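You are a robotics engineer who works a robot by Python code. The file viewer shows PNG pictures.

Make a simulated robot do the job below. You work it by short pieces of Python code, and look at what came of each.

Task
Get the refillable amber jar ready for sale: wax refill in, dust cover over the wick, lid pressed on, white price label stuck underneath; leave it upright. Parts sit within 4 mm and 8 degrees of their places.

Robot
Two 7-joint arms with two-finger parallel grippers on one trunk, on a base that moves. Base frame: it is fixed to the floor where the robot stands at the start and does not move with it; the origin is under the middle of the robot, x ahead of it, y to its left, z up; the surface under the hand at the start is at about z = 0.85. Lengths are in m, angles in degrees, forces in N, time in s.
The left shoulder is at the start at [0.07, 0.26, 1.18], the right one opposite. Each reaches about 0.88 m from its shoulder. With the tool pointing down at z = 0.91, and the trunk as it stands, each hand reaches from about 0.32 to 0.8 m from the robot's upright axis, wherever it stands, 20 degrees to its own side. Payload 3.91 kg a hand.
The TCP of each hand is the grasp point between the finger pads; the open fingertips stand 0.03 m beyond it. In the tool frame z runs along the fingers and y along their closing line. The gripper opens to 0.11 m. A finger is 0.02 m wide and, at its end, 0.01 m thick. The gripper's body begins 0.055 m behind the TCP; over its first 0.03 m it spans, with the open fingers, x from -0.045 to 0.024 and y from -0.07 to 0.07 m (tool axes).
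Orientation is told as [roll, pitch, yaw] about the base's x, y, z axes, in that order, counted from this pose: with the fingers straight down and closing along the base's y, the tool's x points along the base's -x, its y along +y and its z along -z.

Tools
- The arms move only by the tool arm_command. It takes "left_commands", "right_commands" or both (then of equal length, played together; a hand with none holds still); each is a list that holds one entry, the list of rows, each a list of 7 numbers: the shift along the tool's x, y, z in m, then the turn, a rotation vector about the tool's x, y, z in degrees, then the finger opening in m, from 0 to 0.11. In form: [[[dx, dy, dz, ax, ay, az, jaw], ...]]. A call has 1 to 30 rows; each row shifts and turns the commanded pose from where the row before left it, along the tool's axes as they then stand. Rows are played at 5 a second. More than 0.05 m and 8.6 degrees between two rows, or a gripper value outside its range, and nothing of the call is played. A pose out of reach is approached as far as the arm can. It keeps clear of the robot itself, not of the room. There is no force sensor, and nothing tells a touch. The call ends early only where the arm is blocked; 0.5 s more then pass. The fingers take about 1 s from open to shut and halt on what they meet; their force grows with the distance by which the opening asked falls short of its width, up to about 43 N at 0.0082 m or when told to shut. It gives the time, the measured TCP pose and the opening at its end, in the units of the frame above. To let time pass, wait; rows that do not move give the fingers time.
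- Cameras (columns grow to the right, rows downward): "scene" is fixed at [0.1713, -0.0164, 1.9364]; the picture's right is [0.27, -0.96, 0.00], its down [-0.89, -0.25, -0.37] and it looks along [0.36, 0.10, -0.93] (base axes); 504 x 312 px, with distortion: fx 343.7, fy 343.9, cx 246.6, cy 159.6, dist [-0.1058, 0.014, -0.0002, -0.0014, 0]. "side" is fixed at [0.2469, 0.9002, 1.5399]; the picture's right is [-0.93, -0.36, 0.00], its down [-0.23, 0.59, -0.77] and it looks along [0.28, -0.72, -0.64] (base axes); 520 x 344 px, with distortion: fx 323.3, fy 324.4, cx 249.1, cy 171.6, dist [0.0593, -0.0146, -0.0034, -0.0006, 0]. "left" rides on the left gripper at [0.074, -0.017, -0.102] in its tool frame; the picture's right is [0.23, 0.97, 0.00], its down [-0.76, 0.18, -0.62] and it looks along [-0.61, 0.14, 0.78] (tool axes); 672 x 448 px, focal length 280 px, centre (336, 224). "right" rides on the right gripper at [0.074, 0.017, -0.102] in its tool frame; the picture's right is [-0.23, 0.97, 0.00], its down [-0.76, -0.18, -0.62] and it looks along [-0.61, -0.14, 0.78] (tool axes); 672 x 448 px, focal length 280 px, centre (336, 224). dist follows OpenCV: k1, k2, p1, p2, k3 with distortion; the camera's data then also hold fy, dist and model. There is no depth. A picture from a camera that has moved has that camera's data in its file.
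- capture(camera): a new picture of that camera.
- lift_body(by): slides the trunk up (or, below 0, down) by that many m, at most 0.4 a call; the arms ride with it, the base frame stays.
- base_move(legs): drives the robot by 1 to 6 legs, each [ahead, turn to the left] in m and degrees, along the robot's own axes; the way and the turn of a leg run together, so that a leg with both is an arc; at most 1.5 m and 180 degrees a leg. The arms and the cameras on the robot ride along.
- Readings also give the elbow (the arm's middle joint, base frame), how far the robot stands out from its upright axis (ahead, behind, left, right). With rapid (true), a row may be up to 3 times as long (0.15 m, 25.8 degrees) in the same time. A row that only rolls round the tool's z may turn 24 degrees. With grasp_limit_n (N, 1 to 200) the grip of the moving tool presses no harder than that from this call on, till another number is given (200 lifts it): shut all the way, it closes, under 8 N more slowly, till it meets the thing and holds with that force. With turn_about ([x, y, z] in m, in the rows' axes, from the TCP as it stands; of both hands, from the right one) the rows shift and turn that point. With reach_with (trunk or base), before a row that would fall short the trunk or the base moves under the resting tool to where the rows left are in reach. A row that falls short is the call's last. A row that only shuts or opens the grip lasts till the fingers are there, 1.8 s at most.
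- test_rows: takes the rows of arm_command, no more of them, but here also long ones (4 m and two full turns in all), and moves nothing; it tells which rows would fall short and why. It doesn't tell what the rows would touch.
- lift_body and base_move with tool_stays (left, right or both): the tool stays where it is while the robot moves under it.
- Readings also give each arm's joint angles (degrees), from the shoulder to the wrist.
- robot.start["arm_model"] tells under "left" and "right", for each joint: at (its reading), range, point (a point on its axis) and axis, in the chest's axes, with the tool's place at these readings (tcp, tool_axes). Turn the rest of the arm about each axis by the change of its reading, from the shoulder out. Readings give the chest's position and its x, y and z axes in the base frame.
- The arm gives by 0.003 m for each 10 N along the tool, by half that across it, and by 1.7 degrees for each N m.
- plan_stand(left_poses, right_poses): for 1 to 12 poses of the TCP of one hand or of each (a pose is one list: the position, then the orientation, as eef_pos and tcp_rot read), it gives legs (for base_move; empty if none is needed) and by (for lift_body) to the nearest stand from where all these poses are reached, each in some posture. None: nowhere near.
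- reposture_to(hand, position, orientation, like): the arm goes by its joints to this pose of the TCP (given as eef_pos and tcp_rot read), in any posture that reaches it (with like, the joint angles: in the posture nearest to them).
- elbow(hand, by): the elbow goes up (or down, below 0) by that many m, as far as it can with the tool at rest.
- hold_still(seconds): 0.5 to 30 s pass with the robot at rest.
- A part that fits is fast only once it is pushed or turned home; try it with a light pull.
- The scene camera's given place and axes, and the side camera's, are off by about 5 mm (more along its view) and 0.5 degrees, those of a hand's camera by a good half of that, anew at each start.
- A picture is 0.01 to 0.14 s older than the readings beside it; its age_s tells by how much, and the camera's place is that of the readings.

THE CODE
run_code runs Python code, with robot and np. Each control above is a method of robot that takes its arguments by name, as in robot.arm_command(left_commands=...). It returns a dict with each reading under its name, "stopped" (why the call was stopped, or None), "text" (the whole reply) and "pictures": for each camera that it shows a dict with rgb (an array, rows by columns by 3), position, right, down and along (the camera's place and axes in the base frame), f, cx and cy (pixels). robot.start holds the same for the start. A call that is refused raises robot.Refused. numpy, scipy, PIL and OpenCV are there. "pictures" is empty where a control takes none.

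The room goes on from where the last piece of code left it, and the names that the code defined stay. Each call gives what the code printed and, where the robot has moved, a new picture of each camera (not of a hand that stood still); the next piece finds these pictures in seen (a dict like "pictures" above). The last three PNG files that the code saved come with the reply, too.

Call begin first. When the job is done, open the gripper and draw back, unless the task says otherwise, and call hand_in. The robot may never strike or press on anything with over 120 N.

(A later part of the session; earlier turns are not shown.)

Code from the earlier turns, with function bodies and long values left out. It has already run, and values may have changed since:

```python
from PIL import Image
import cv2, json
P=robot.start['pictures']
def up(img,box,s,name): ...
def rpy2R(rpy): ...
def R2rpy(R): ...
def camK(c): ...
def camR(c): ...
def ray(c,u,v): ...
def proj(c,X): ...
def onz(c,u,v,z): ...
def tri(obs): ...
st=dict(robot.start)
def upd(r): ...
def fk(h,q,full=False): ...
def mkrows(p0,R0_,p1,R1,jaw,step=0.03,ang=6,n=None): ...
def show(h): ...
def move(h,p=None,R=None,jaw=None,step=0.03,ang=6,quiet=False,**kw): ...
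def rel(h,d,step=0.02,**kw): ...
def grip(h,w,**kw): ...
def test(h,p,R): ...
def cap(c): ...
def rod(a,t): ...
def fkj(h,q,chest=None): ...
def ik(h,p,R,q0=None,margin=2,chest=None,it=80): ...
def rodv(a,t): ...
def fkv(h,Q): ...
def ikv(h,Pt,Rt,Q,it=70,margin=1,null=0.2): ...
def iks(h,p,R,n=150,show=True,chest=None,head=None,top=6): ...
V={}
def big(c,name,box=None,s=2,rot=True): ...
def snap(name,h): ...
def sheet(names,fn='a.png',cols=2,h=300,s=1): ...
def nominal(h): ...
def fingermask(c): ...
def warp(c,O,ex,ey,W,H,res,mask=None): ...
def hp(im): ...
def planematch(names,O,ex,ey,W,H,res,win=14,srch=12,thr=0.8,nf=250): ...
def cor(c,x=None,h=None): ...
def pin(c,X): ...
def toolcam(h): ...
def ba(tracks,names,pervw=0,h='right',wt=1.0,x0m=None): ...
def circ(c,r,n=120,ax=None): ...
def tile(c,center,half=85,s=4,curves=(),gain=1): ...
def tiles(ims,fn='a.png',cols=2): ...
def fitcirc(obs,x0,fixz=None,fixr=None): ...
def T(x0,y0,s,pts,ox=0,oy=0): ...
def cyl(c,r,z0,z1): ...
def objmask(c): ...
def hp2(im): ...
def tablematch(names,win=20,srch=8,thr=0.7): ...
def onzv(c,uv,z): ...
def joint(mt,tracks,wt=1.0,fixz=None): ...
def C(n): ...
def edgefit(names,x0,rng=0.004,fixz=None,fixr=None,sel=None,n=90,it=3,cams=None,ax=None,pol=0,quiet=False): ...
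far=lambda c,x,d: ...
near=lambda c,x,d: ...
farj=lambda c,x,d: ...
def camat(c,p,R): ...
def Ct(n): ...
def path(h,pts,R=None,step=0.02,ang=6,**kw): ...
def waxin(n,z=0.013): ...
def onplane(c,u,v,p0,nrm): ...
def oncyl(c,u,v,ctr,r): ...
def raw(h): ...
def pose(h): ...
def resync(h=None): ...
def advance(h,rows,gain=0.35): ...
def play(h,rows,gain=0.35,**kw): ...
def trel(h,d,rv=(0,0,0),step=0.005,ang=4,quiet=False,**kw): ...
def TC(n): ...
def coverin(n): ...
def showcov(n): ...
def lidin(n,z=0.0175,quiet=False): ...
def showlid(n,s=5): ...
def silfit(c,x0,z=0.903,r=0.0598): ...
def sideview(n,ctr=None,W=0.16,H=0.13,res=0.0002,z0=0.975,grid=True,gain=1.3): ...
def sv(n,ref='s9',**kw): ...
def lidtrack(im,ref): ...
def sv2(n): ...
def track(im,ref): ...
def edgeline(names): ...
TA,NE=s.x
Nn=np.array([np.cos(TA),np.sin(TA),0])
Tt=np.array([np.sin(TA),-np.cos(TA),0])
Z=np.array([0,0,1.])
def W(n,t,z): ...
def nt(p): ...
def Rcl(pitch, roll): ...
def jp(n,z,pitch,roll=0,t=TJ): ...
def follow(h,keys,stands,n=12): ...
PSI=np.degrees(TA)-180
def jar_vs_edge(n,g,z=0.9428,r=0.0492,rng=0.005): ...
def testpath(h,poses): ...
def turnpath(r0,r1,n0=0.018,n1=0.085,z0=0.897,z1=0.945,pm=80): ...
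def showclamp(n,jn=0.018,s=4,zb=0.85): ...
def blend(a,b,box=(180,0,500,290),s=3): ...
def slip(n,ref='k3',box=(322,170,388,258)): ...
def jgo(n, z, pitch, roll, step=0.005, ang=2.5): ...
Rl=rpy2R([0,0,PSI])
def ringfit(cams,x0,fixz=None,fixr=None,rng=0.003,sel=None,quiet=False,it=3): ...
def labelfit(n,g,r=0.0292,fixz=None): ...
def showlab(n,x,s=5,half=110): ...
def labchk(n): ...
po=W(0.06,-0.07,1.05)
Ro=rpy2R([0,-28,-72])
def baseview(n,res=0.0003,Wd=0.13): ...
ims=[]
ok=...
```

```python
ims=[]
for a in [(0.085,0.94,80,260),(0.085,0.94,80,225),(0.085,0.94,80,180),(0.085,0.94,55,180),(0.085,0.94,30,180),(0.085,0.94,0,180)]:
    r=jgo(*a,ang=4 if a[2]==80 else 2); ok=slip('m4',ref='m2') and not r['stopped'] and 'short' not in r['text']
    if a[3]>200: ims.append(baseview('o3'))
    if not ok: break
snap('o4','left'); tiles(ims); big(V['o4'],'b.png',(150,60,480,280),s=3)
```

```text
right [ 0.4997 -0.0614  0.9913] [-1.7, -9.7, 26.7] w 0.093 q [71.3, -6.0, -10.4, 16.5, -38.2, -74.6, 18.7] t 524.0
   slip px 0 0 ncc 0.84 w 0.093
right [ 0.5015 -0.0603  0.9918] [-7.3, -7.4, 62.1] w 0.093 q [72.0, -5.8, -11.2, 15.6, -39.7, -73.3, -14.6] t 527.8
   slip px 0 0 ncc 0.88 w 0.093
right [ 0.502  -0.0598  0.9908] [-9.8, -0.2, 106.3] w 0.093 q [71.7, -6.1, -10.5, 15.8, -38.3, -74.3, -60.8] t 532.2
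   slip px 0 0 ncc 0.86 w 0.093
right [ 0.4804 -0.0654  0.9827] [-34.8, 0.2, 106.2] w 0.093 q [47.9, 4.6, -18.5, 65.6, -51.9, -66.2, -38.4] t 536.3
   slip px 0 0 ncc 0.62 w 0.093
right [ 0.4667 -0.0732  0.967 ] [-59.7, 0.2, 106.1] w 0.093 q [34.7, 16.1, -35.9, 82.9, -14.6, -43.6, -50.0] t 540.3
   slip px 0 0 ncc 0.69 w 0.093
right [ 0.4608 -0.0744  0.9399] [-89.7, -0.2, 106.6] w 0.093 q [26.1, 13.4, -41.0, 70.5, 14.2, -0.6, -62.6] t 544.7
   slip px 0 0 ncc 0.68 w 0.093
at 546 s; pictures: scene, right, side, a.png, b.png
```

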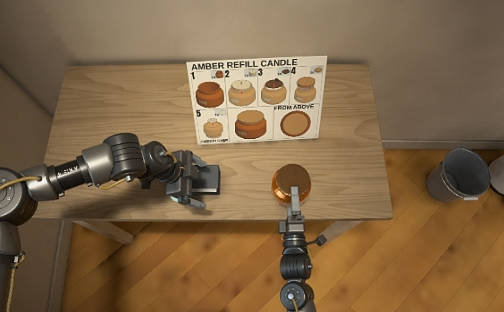

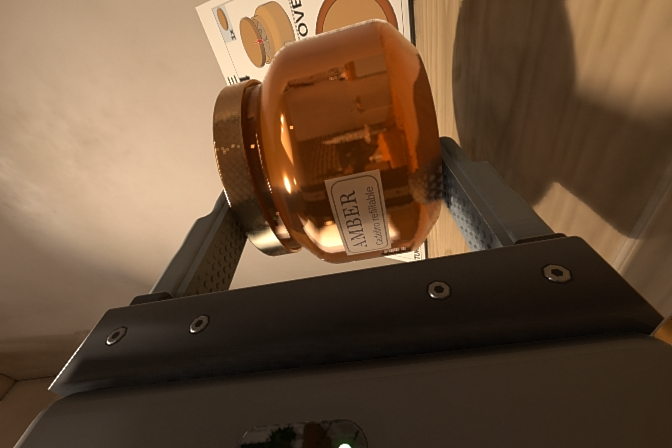

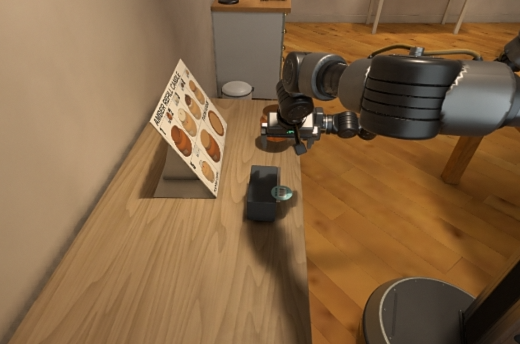

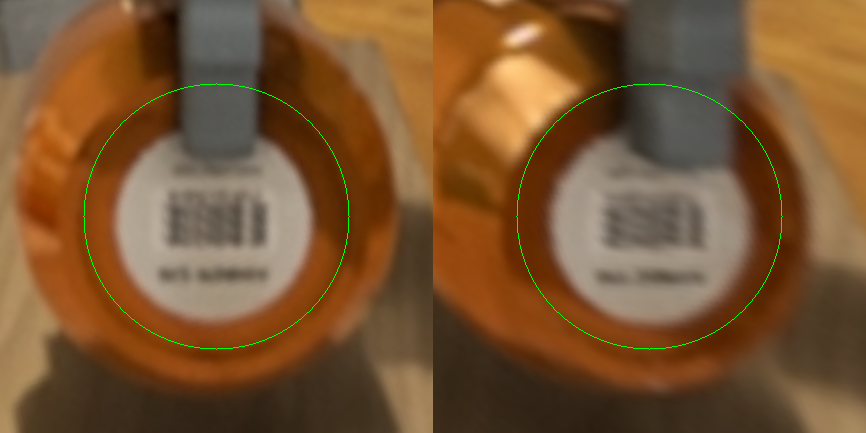

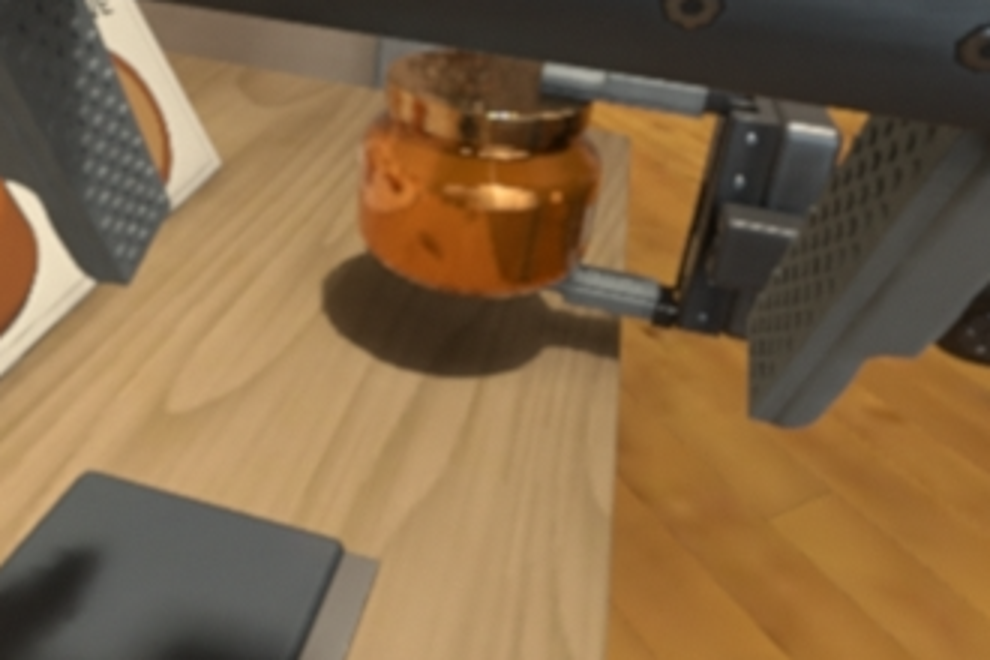

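```python
jgo(0.018,0.925,0,180); slip('m5',ref='m2')
jgo(0.018,0.905,0,180,step=0.003); ok=slip('m5',ref='m2'); print(nt(pose('right')[0]),nt(raw('right')[0]))
p=nt(pose('right')[0])
if ok and p[0]<-0.0315:
    rel('right',Z*(0.8945-p[2])+Nn*min(0,-0.0337-p[0]),step=0.001,gain=0); slip('m6',ref='m2'); print(nt(raw('right')[0]))
tiles([showclamp('m6')],cols=1)
```

```text
right [ 0.3956 -0.0942  0.9226] [-89.7, -0.2, 106.6] w 0.093 q [17.0, 18.8, -41.1, 82.3, 17.2, -1.9, -64.1] t 551.4
   slip px 0 0 ncc 0.68 w 0.093
right [ 0.3966 -0.0929  0.9062] [-89.7, -0.2, 106.6] w 0.093 q [17.0, 17.7, -41.4, 78.5, 17.6, 1.3, -63.9] t 554.1
   slip px 0 0 ncc 0.68 w 0.093
[-0.0334  0.2003  0.9054] [-0.0331  0.2008  0.9062]
right [ 0.3973 -0.0927  0.8966] [-90.1, -0.2, 106.5] w 0.093 q [17.1, 16.9, -41.4, 75.8, 17.9, 3.8, -63.6] t 557.3
   slip px 0 0 ncc 0.69 w 0.093
[-0.0324  0.2008  0.8966]
tcp [-0.0337  0.2003  0.8945]
at 558 s; pictures: scene, right, side, a.png
```

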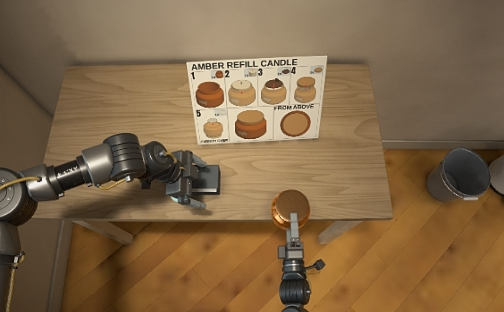

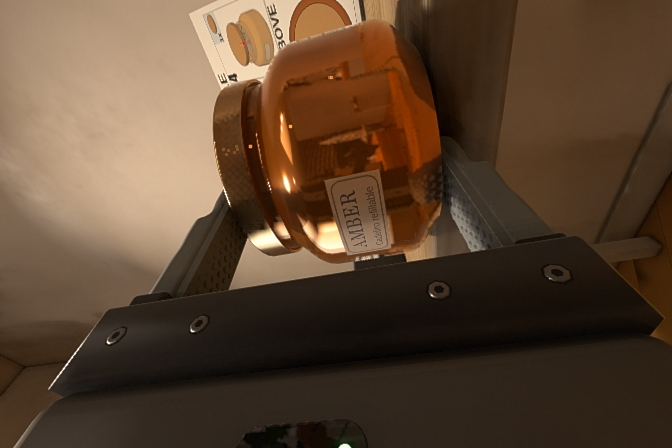

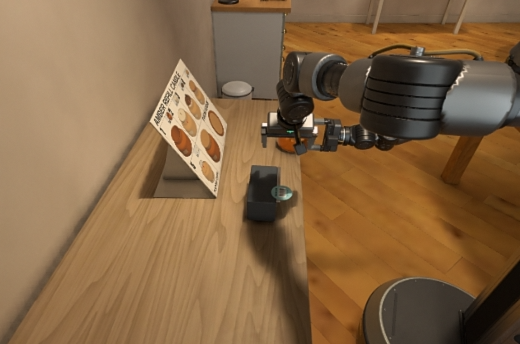

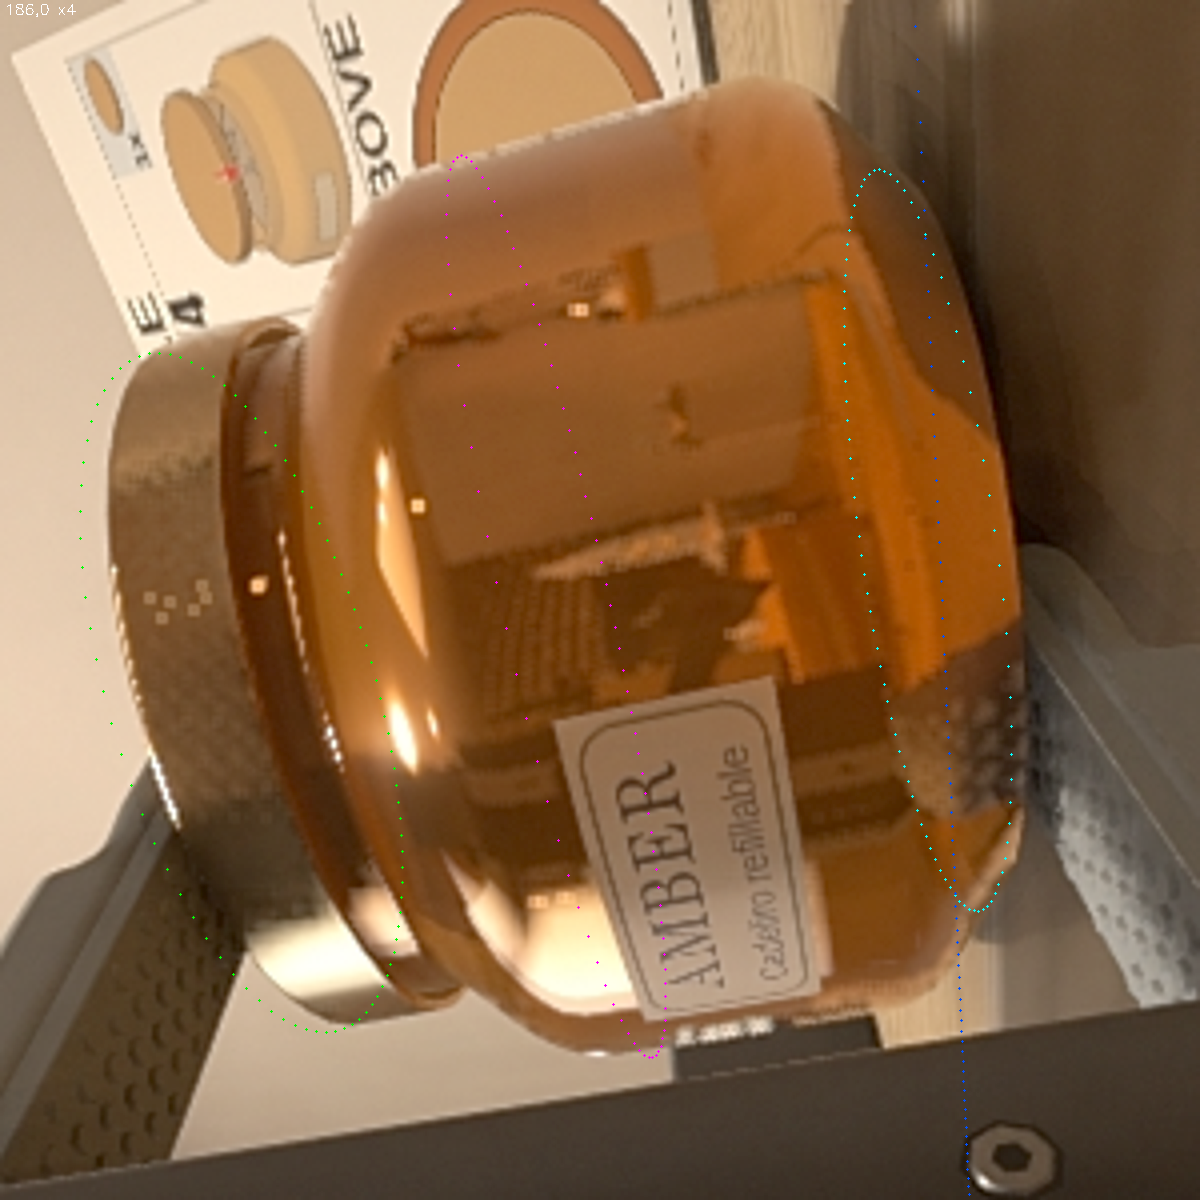

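```python
grip('right',0.098); slip('m7',ref='m2'); resync('right')
grip('right',0.11); slip('m8',ref='m7')
rel('right',-Nn*0.05,step=0.005); rel('right',-Nn*0.05,step=0.012); snap('m9','right')
tiles([showclamp('m9',s=3)],cols=1)
def Rpush(az,pitch):  # tool pointing along azimuth az, pitched down, fingers side by side, camera on top
    d=np.array([np.cos(np.radians(az)),np.sin(np.radians(az)),0]); z=d*np.cos(np.radians(pitch))-Z*np.sin(np.radians(pitch)); x=Z*np.cos(np.radians(pitch))+d*np.sin(np.radians(pitch)); return np.c_[x,np.cross(z,x),z]
Rp=Rpush(np.degrees(TA),30)
def ppose(n,t,R=Rp,d=Nn): return W(n,t,0.872)-d*0.0571-R[:,2]*0.03
show('right')
testpath('right',[(W(-0.13,0.2,0.92),Rcl(15,135)),(ppose(-0.02,0.2),Rp),(ppose(0.05,0.2),Rp),(ppose(0.14,0.2),Rp)])
```

```text
right [ 0.3972 -0.0924  0.897 ] [-90.7, -0.1, 106.4] w 0.0978 q [17.0, 16.6, -41.4, 75.3, 18.4, 4.6, -63.9] t 561.5
   slip px 2 1 ncc 0.65 w 0.0978
right [ 0.395  -0.0923  0.8973] [-90.7, -0.1, 106.4] w 0.11 q [16.9, 16.6, -41.4, 75.4, 18.4, 4.6, -63.9] t 562.1
   slip px -1 -1 ncc 0.98 w 0.11
right [ 0.3473 -0.1057  0.8967] [-90.7, 0.0, 106.4] w 0.11 q [10.4, 20.8, -41.4, 84.9, 20.5, 2.8, -65.2] t 564.8
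right [ 0.2986 -0.1185  0.8989] [-90.7, -0.1, 106.4] w 0.11 q [3.9, 24.8, -41.1, 92.9, 22.8, 2.4, -66.3] t 566.2
tcp [-0.1338  0.1991  0.8976]
right [ 0.2986 -0.1185  0.8989] [-90.7, -0.1, 106.4] w 0.11 q [3.9, 24.8, -41.1, 92.9, 22.8, 2.4, -66.3] t 566.2
every row is in reach
at 566 s; pictures: scene, right, side, a.png
```

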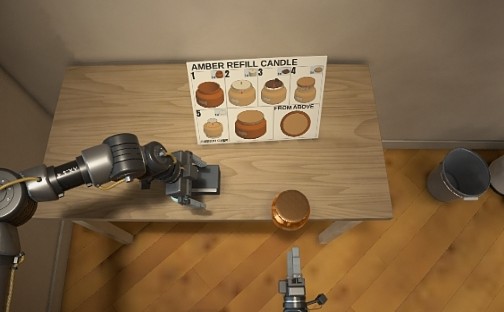

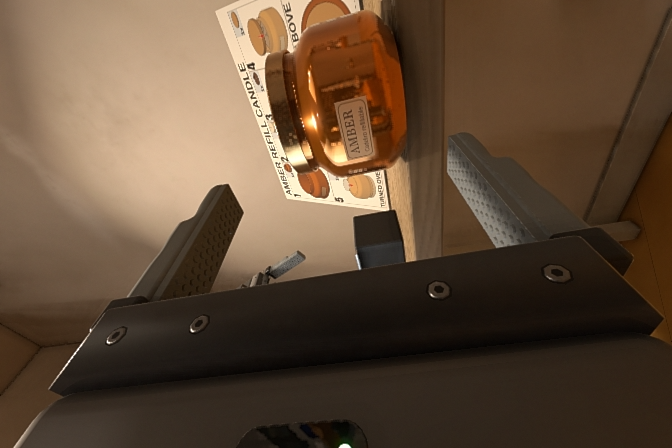

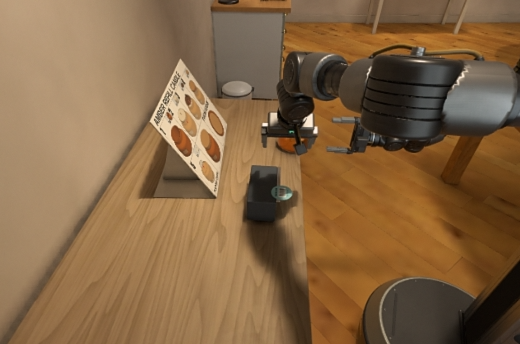

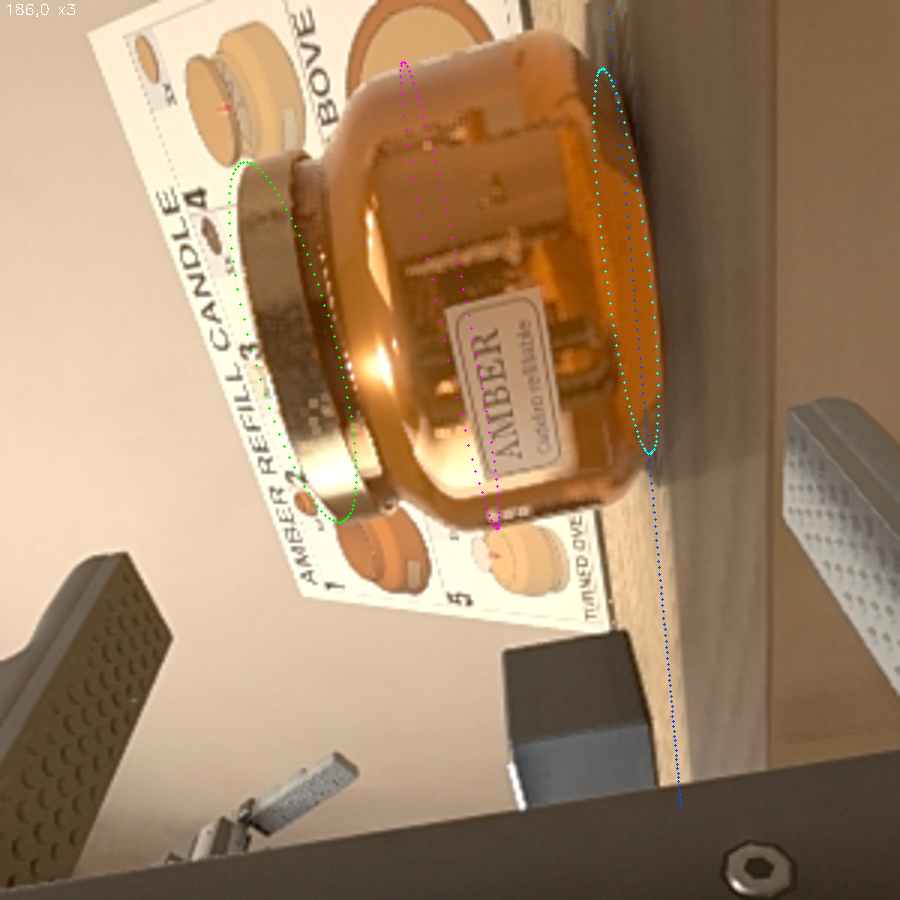

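```python
testpath('right',[(W(-0.13,0.2,0.87),Rcl(0,270)),(W(-0.10,0.2,0.82),Rcl(-8,270))])
path('right',[(W(-0.13,0.2,0.87),Rcl(0,270)),(W(-0.10,0.2,0.82),Rcl(-8,270))],step=0.01,ang=7); snap('v1','right')
jb=W(0.0185,0.2,0.852)
tiles([tile(Ct('v1'),jb-Nn*0.015,half=90,s=6,curves=[circ(jb,0.029,60)],gain=1.6)],cols=1)
```

```text
every row is in reach
right [ 0.3323 -0.1092  0.8203] [179.7, -82.0, -163.6] w 0.11 q [6.8, 7.9, -22.0, 62.1, 4.8, 31.8, 11.9] t 570.4
at 570 s; pictures: scene, right, side, a.png
```

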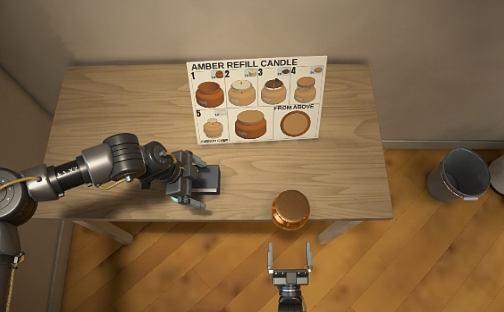

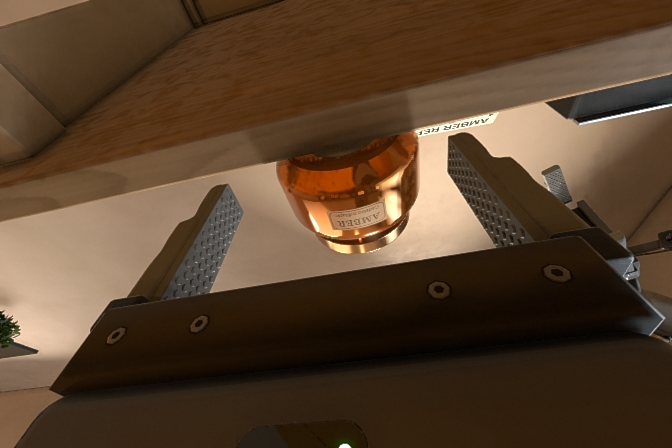

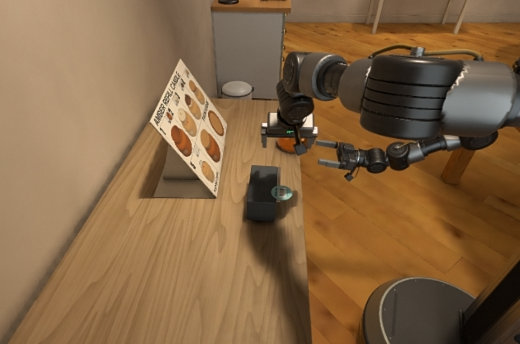

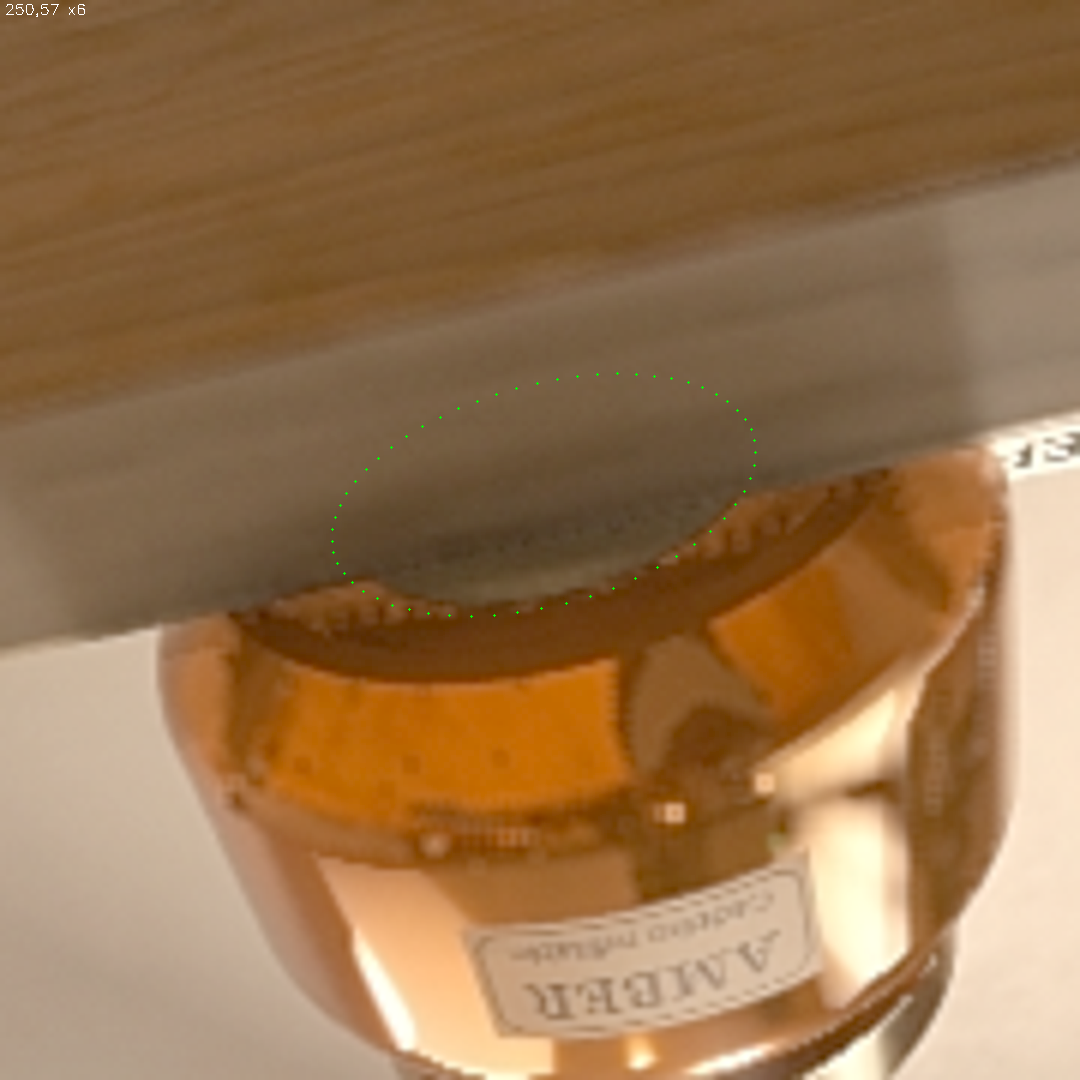

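```python
path('left',[(W(0.0,-0.15,1.15),rpy2R([0,0,-100])),(W(-0.05,-0.25,1.2),rpy2R([0,0,-120]))],step=0.025)
path('right',[(W(-0.14,0.2,0.88),Rcl(0,270)),(W(-0.14,0.2,0.90),Rcl(0,180)),(W(-0.13,0.2,0.90),Rcl(25,90))],step=0.01,ang=7)
grip('right',0.06)
move('right',ppose(-0.005,0.2),Rp,step=0.008); snap('v2','right')
move('right',ppose(0.085,0.2),Rp,step=0.004)
rel('right',-Nn*0.025,step=0.006); snap('v3','right')
d2=np.array([0.158-0.085,0.078-0.2]); print(np.linalg.norm(d2)); d2/=np.linalg.norm(d2); dw=d2[0]*Nn+d2[1]*Tt; az=np.degrees(np.arctan2(dw[1],dw[0])); print(az)
sheet(['v2','v3'])
```

```text
left [0.2526 0.3355 1.1982] [0.1, 0.1, -120.1] w 0.1098 q [127.6, 35.2, -118.4, 112.9, -73.5, 25.4, 46.1] t 573.4
right [ 0.3041 -0.1198  0.8999] [0.6, 65.1, -163.0] w 0.11 q [19.1, 37.2, -58.7, 105.5, 17.6, -36.4, -140.5] t 581.4
right [ 0.3038 -0.1209  0.9004] [0.6, 65.1, -163.1] w 0.0598 q [19.2, 37.2, -58.7, 105.6, 17.5, -36.5, -140.4] t 582.1
right [ 0.3445 -0.1088  0.8875] [-0.4, 59.7, -164.2] w 0.0598 q [25.4, 33.3, -57.5, 98.1, 5.8, -39.5, -132.6] t 583.8
right [ 0.4288 -0.0827  0.8876] [-0.5, 59.7, -164.2] w 0.06 q [35.0, 24.1, -56.7, 80.1, -1.3, -33.9, -129.9] t 588.9
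right [ 0.407  -0.0907  0.8864] [-0.4, 59.7, -164.1] w 0.0598 q [32.6, 26.8, -57.1, 85.4, 0.4, -35.7, -130.1] t 590.3
0.14217243052012582
75.45811545858874
at 590 s; pictures: scene, right, left, side, a.png
```

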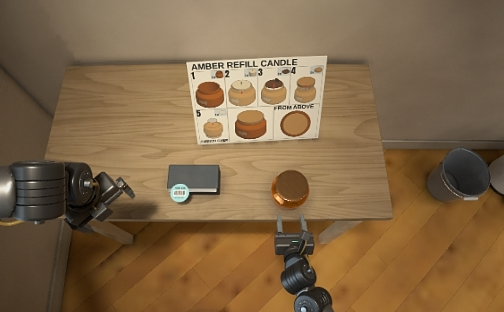

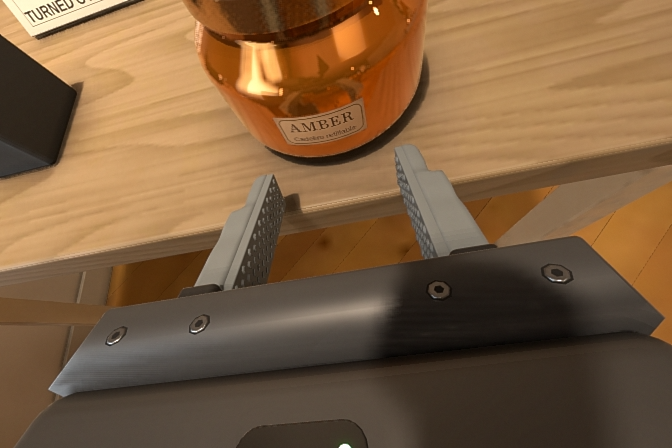

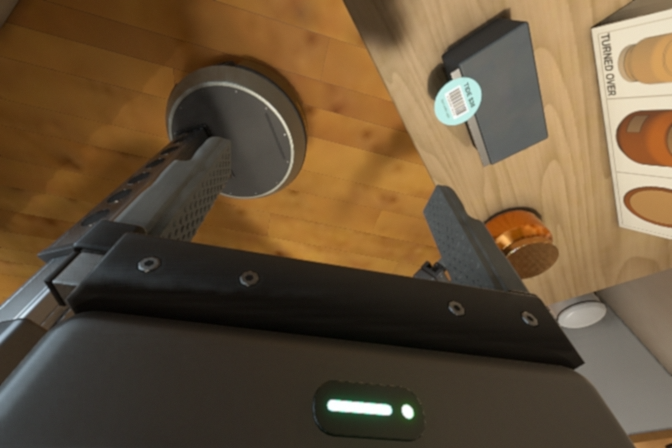

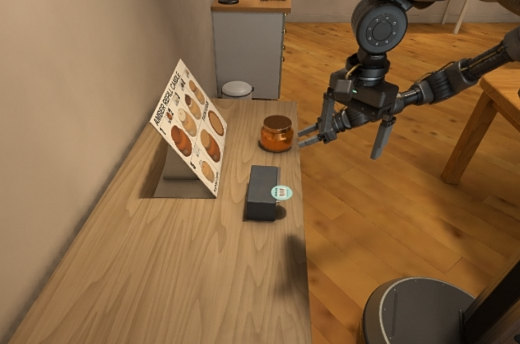

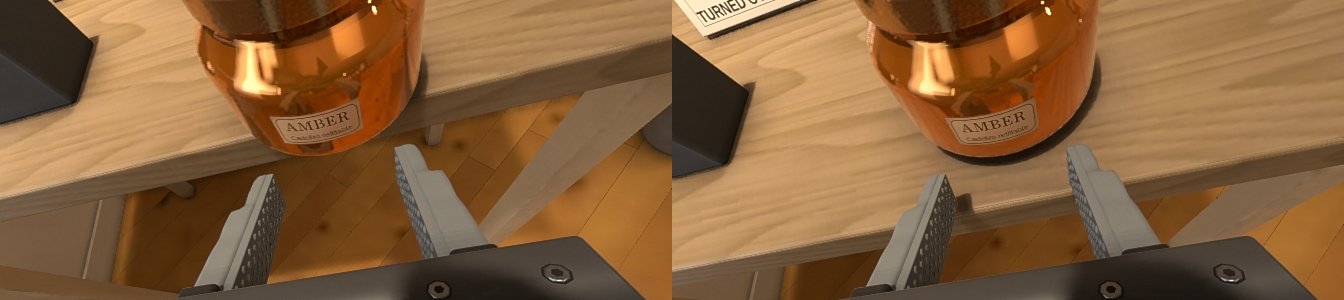

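```python
move('right',W(-0.17,0.22,0.98),Rp,step=0.02,jaw=0.11)
r=upd(robot.base_move(legs=[[0,-20],[0.16,0]])); resync(); print(st['robot x, y, heading'],'right',nt(pose('right')[0]))
path('left',[(W(0.07,0.1,1.12),rpy2R([0,0,-200])),(W(0.085,0.2,1.02),rpy2R([0,0,az]))],step=0.025,ang=8); snap('f1','left')
x=edgefit(None,np.r_[W(0.085,0.2,0.9428),0.0492],rng=0.006,sel=far,fixr=0.0492,fixz=0.9428,cams=[Ct('f1')],it=4); j0=nt(x[:3]); print(j0)
d2=np.array([0.156-j0[0],0.082-j0[1]]); d2/=np.linalg.norm(d2); dw=d2[0]*Nn+d2[1]*Tt; az=np.degrees(np.arctan2(dw[1],dw[0])); Ra=rpy2R([0,0,az])
ps=W(j0[0],j0[1],0)-dw*0.071; pe=W(0.156,0.082,0)-dw*0.0618
testpath('left',[(ps+Z*1.0,Ra),(ps+Z*0.897,Ra),(pe+Z*0.897,Ra),(pe+Z*1.0,Ra),(W(0.156,0.082,0.96),Ra)])
tiles([tile(Ct('f1'),x[:3],half=110,s=3,curves=[circ(x[:3],0.0492,60)])],cols=1)
```

```text
right [ 0.2716 -0.1491  0.9806] [-0.5, 60.2, -164.3] w 0.1098 q [22.3, 47.9, -53.5, 123.7, 0.7, -51.8, -124.5] t 592.7
[-0.0949, 0.0215, -22.3] right [-0.1971  0.4438  0.9806]
left [ 0.509  -0.0607  1.0195] [0.3, -0.1, 75.4] w 0.1098 q [102.6, 10.8, -125.4, 80.3, -59.3, 17.7, -101.9] t 600.7
[ 0.5098 -0.0586  0.9428  0.0492] n [53] med mm 0.46
[0.0852 0.1998 0.9428]
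every row is in reach
at 601 s; pictures: scene, right, left, side, a.png
```

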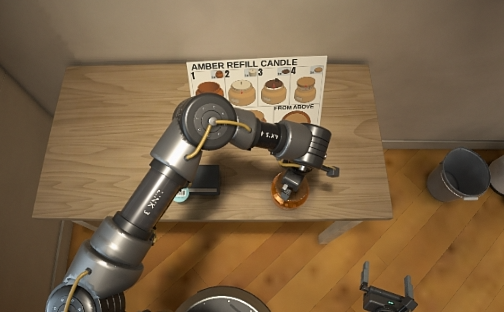

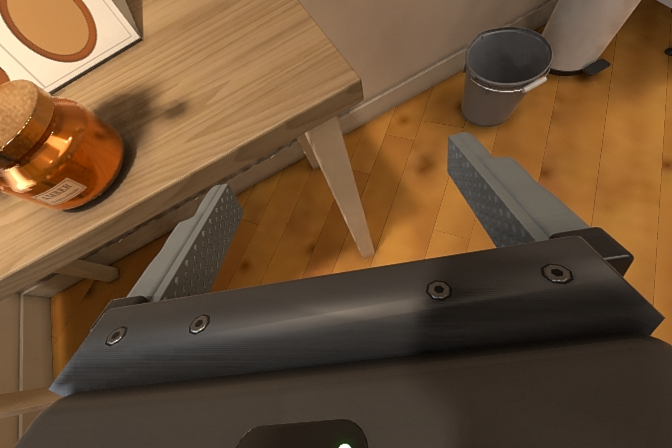

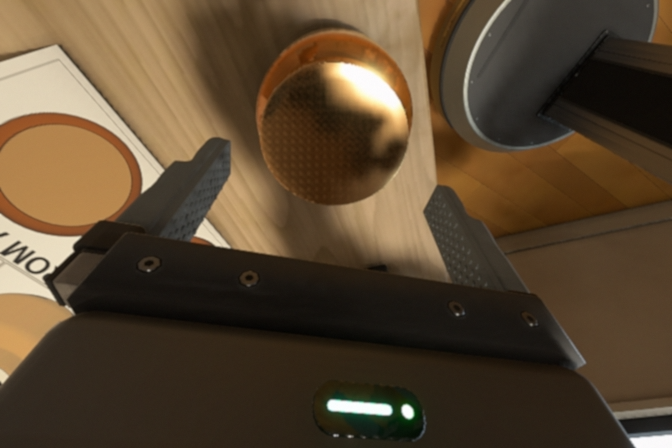

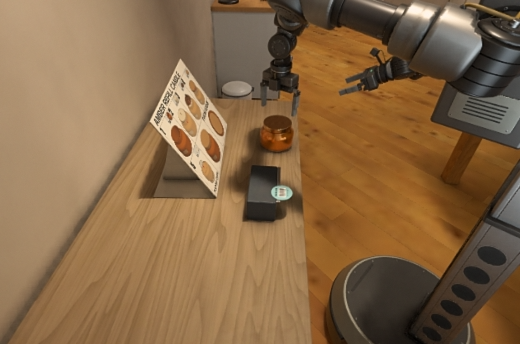

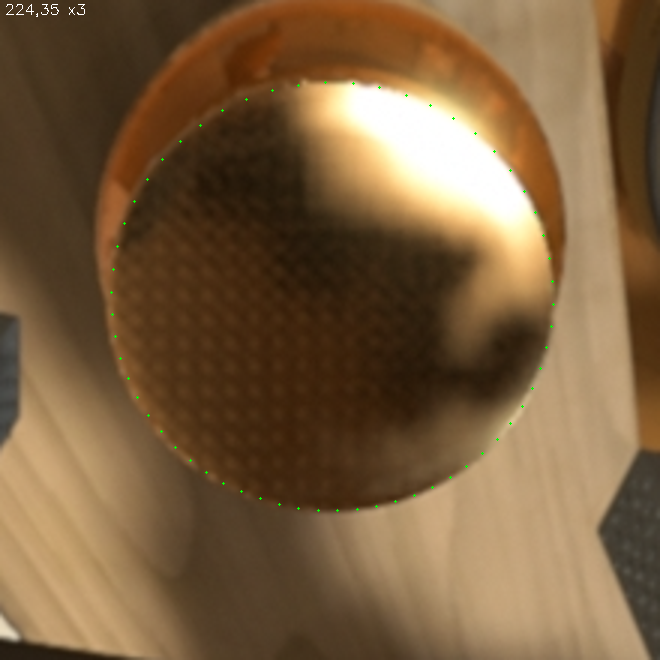

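```python
move('left',ps+Z*1.01,Ra,jaw=0.06)
move('left',ps+Z*0.897,Ra,step=0.012)
move('left',pe+Z*0.897,Ra,step=0.005)
rel('left',-dw*0.01,step=0.004); rel('left',Z*0.115,step=0.015)
move('left',W(0.156,0.082,1.01),Rl,jaw=0.11,ang=8); snap('f2','left')
x=edgefit(None,np.r_[W(0.156,0.082,0.9428),0.0492],rng=0.006,sel=far,fixr=0.0492,fixz=0.9428,cams=[Ct('f2')],it=4); print(nt(x[:3]))
tiles([tile(Ct('f2'),x[:3],half=110,s=3,curves=[circ(x[:3],0.0492,60)])],cols=1)
```

```text
left [ 0.4924 -0.1278  1.0097] [0.1, 0.3, 75.5] w 0.0605 q [99.8, 1.1, -124.6, 70.1, -59.8, 20.5, -100.6] t 602.6
left [ 0.4915 -0.1287  0.8976] [0.1, 0.3, 75.5] w 0.0605 q [86.7, -2.1, -127.7, 58.4, -54.9, 15.8, -105.6] t 605.0
left [0.5297 0.0128 0.8976] [-0.1, 0.2, 75.0] w 0.0607 q [88.2, 18.9, -125.2, 74.8, -54.7, 7.2, -114.0] t 611.4
left [0.5266 0.0053 0.8981] [0.0, 0.2, 75.1] w 0.0603 q [88.0, 17.8, -124.9, 74.2, -55.0, 7.3, -113.4] t 612.4
left [0.5261 0.0055 1.0119] [-0.1, 0.3, 75.1] w 0.0603 q [100.1, 21.5, -120.6, 84.5, -63.8, 12.0, -109.4] t 614.3
left [0.5442 0.0733 1.0116] [-0.2, -0.1, -163.4] w 0.1098 q [96.8, 31.9, -112.5, 86.0, -71.8, 7.2, 2.9] t 618.0
[0.5443 0.0719 0.9428 0.0492] n [53] med mm 0.32
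[0.155  0.0843 0.9428]
at 618 s; pictures: scene, left, side, a.png
```

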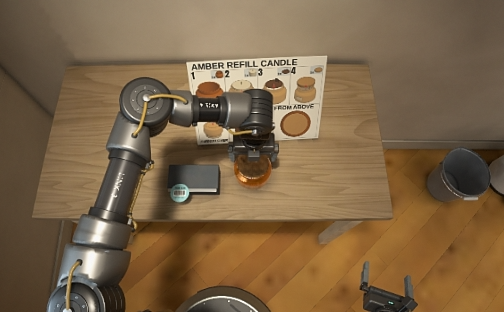

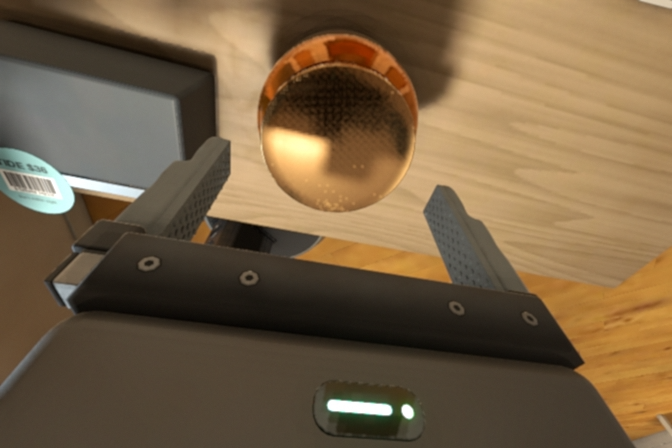

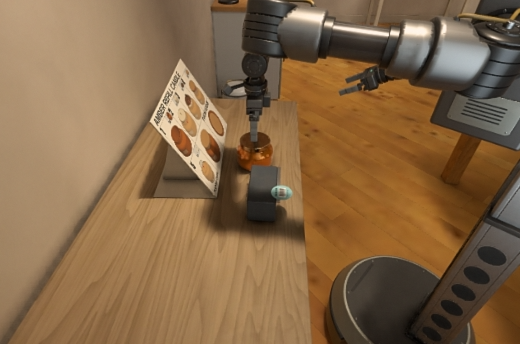

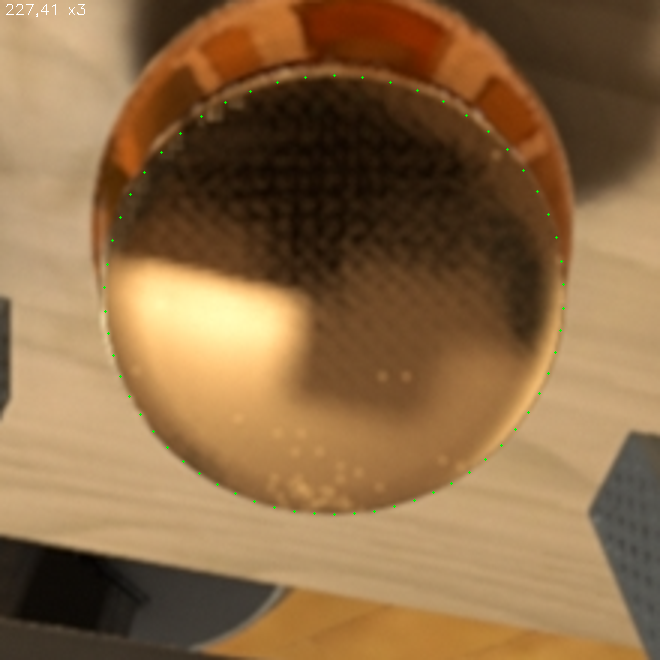

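```python
grip('left',0.0)
move('left',[x[0],x[1],0.978],Rl,step=0.006)
p,_=pose('left')
rel('left',[0,0,0.9734-0.003-p[2]],step=0.0015,gain=0)
rel('left',[0,0,-0.009],step=0.0015,gain=0); upd(robot.hold_still(seconds=0.7)); show('left')
rel('left',[0,0,0.045],step=0.004,gain=0); resync('left')
grip('left',0.11); snap('f3','left')
path('left',[W(0.12,0.05,1.10),W(-0.03,-0.22,1.18)],R=[0,0,PSI],step=0.025)
upd(robot.hold_still(seconds=1.5))
sc=cap('scene'); sd=cap('side')
A=Image.fromarray(P['scene']['rgb']).crop((130,45,400,235)).resize((810,570),Image.BICUBIC);B=Image.fromarray(sc['rgb']).crop((130,45,400,235)).resize((810,570),Image.BICUBIC)
tiles([np.array(A),np.array(B)])
big(sd,'b.png',(190,100,330,240),s=6,rot=False)
```

```text
left [0.5449 0.0738 1.0111] [-0.1, -0.1, -163.4] w 0.0002 q [96.8, 31.9, -112.4, 85.8, -71.9, 7.2, 2.8] t 619.4
left [0.5449 0.0717 0.9774] [-0.1, -0.1, -163.4] w 0.0002 q [93.1, 31.0, -113.0, 83.6, -69.2, 5.1, 1.8] t 621.1
left [0.5446 0.0714 0.9742] [-0.1, -0.1, -163.4] w 0.0002 q [92.6, 31.0, -113.0, 83.2, -68.8, 4.8, 1.5] t 622.3
  off command by [-0.2 -0.4 12.6] mm [ 0.2 -0.5  0.2] deg
left [0.5443 0.0714 0.974 ] [-0.1, 0.5, -163.4] w 0.0002 q [92.4, 30.9, -113.0, 82.9, -68.7, 4.4, 1.4] t 623.8
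left [0.5443 0.0713 0.974 ] [-0.1, 0.5, -163.4] w 0.0002 q [92.4, 30.8, -113.0, 82.9, -68.7, 4.4, 1.4] t 624.5
  off command by [  0.    1.  -13.3] mm [-0.2  0.4 -0. ] deg
left [0.5443 0.0724 1.0057] [0.0, 0.1, -163.4] w 0.0002 q [96.0, 31.8, -111.9, 85.6, -71.7, 6.4, 2.7] t 627.3
left [0.5445 0.0717 1.0053] [0.0, 0.1, -163.4] w 0.1096 q [96.0, 31.7, -111.9, 85.4, -71.8, 6.5, 2.7] t 628.7
  off command by [ 75.1 -68.5 -24.1] mm [-0.2  0.4 -0.3] deg
clock: 632.3
left_eef_pos: [0.3562, 0.2433, 1.1559]
left_tcp_rot: [0.1, -0.4, -163.9]
left_gripper_width: 0.1096
left_joint angles: [150.0, 54.0, -146.4, 143.8, -63.4, 16.3, 25.5]
left_elbow: [0.3124, 0.4579, 1.5112]
left hand out of reach, approached as far as the arm can: row 14 (row 14: joint 3, 4 at its end (1 is at the shoulder); short by 0.007 m and 0.0 degrees)
right_eef_pos: [0.3086, -0.3726, 0.9804]
right_tcp_rot: [0.0, 60.1, 176.1]
right_gripper_width: 0.1098
right_joint angles: [22.3, 47.9, -53.6, 123.6, 0.8, -51.8, -124.7]
right_elbow: [-0.1201, -0.5317, 1.0755]
left joints allow a turn about the tool's z of: [190.0, -140.0]
trunk travel left (down, up): [-0.829, 0.111]
robot x, y, heading: [-0.0949, 0.0215, -22.3]
stands out: [0.574, 0.284, 0.635, 0.602]
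chest position: [-0.094, 0.0261, 1.3186]
chest axes: [[0.9253, -0.3793, -0.0005], [0.3793, 0.9253, -0.0009], [0.0008, 0.0007, 1.0]]
left [0.3562 0.2433 1.1559] [0.1, -0.4, -163.9] w 0.1096 q [150.0, 54.0, -146.4, 143.8, -63.4, 16.3, 25.5] t 632.3
at 634 s; pictures: scene, left, side, a.png, b.png
```

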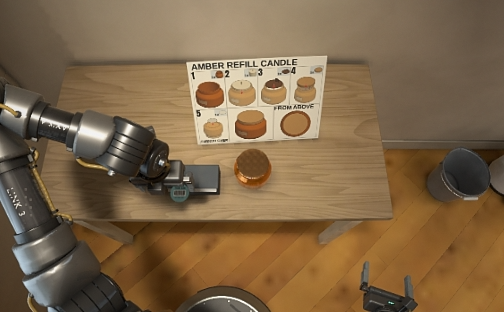

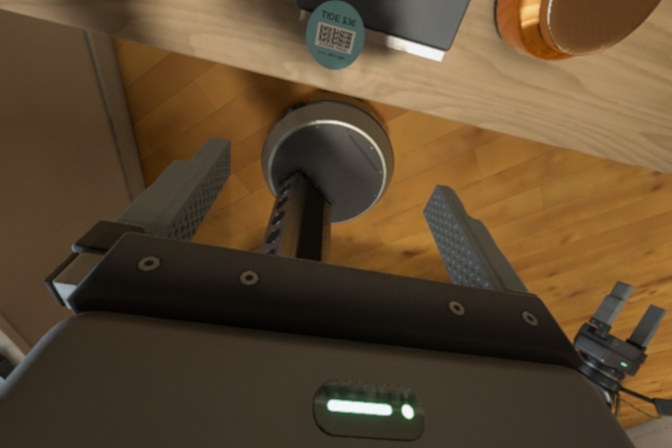

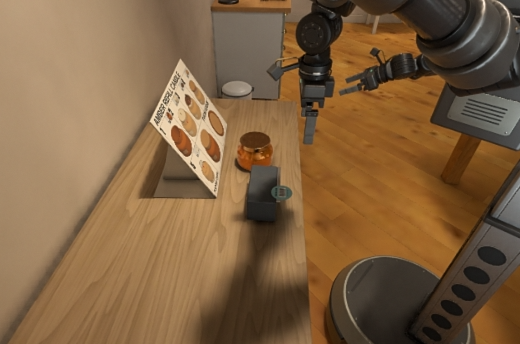

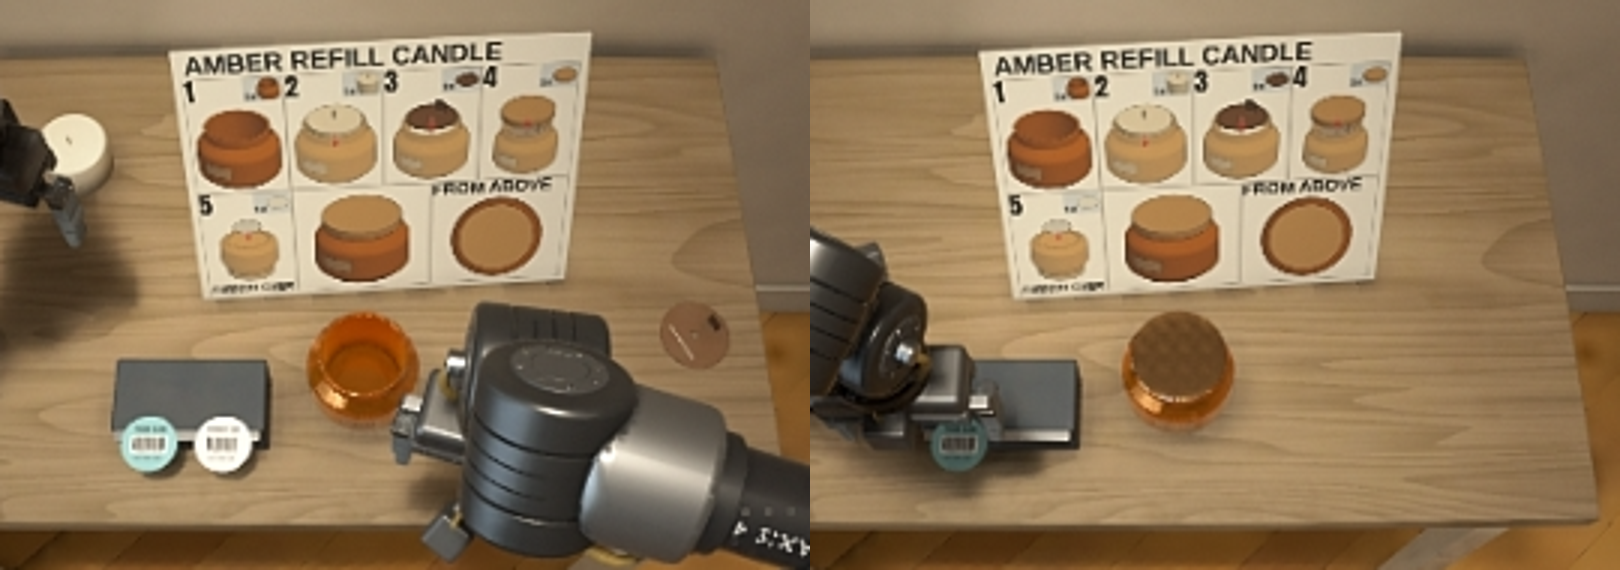

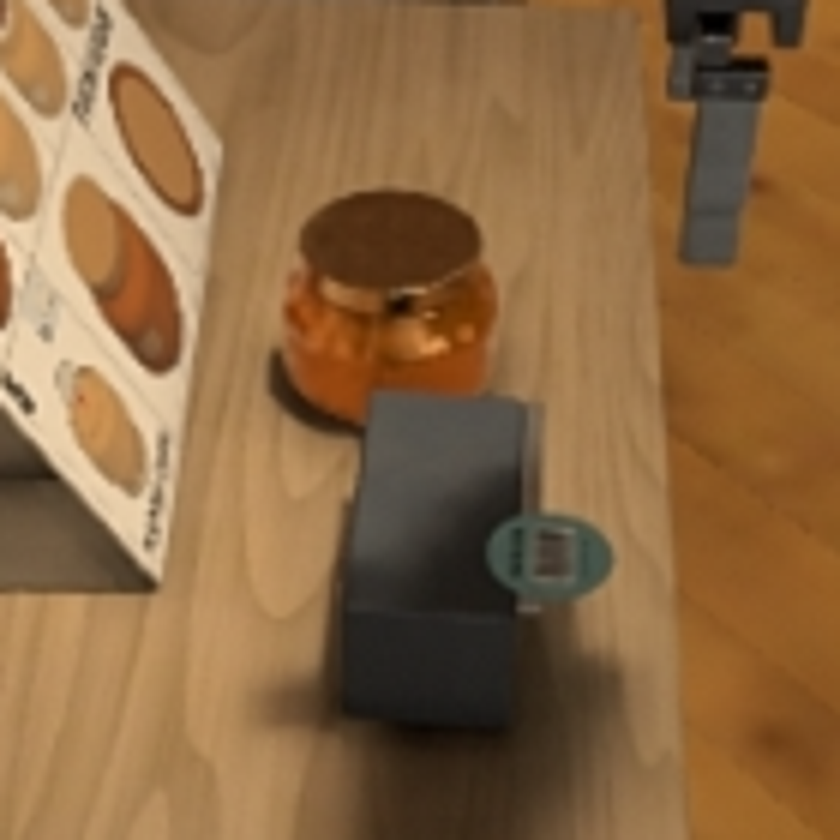

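```python
from PIL import Image
for c in ["scene","side","left"]:
    r = robot.capture(camera=c)
    im = Image.fromarray(np.asarray(r["pictures"][c]["rgb"]).astype(np.uint8))
    im = im.resize((im.width*2, im.height*2), Image.LANCZOS)
    im.save(f"final_{c}.png")
print(r["text"][:1500])
```

```text
taken
at 634 s; pictures: final_scene.png, final_side.png, final_left.png
```

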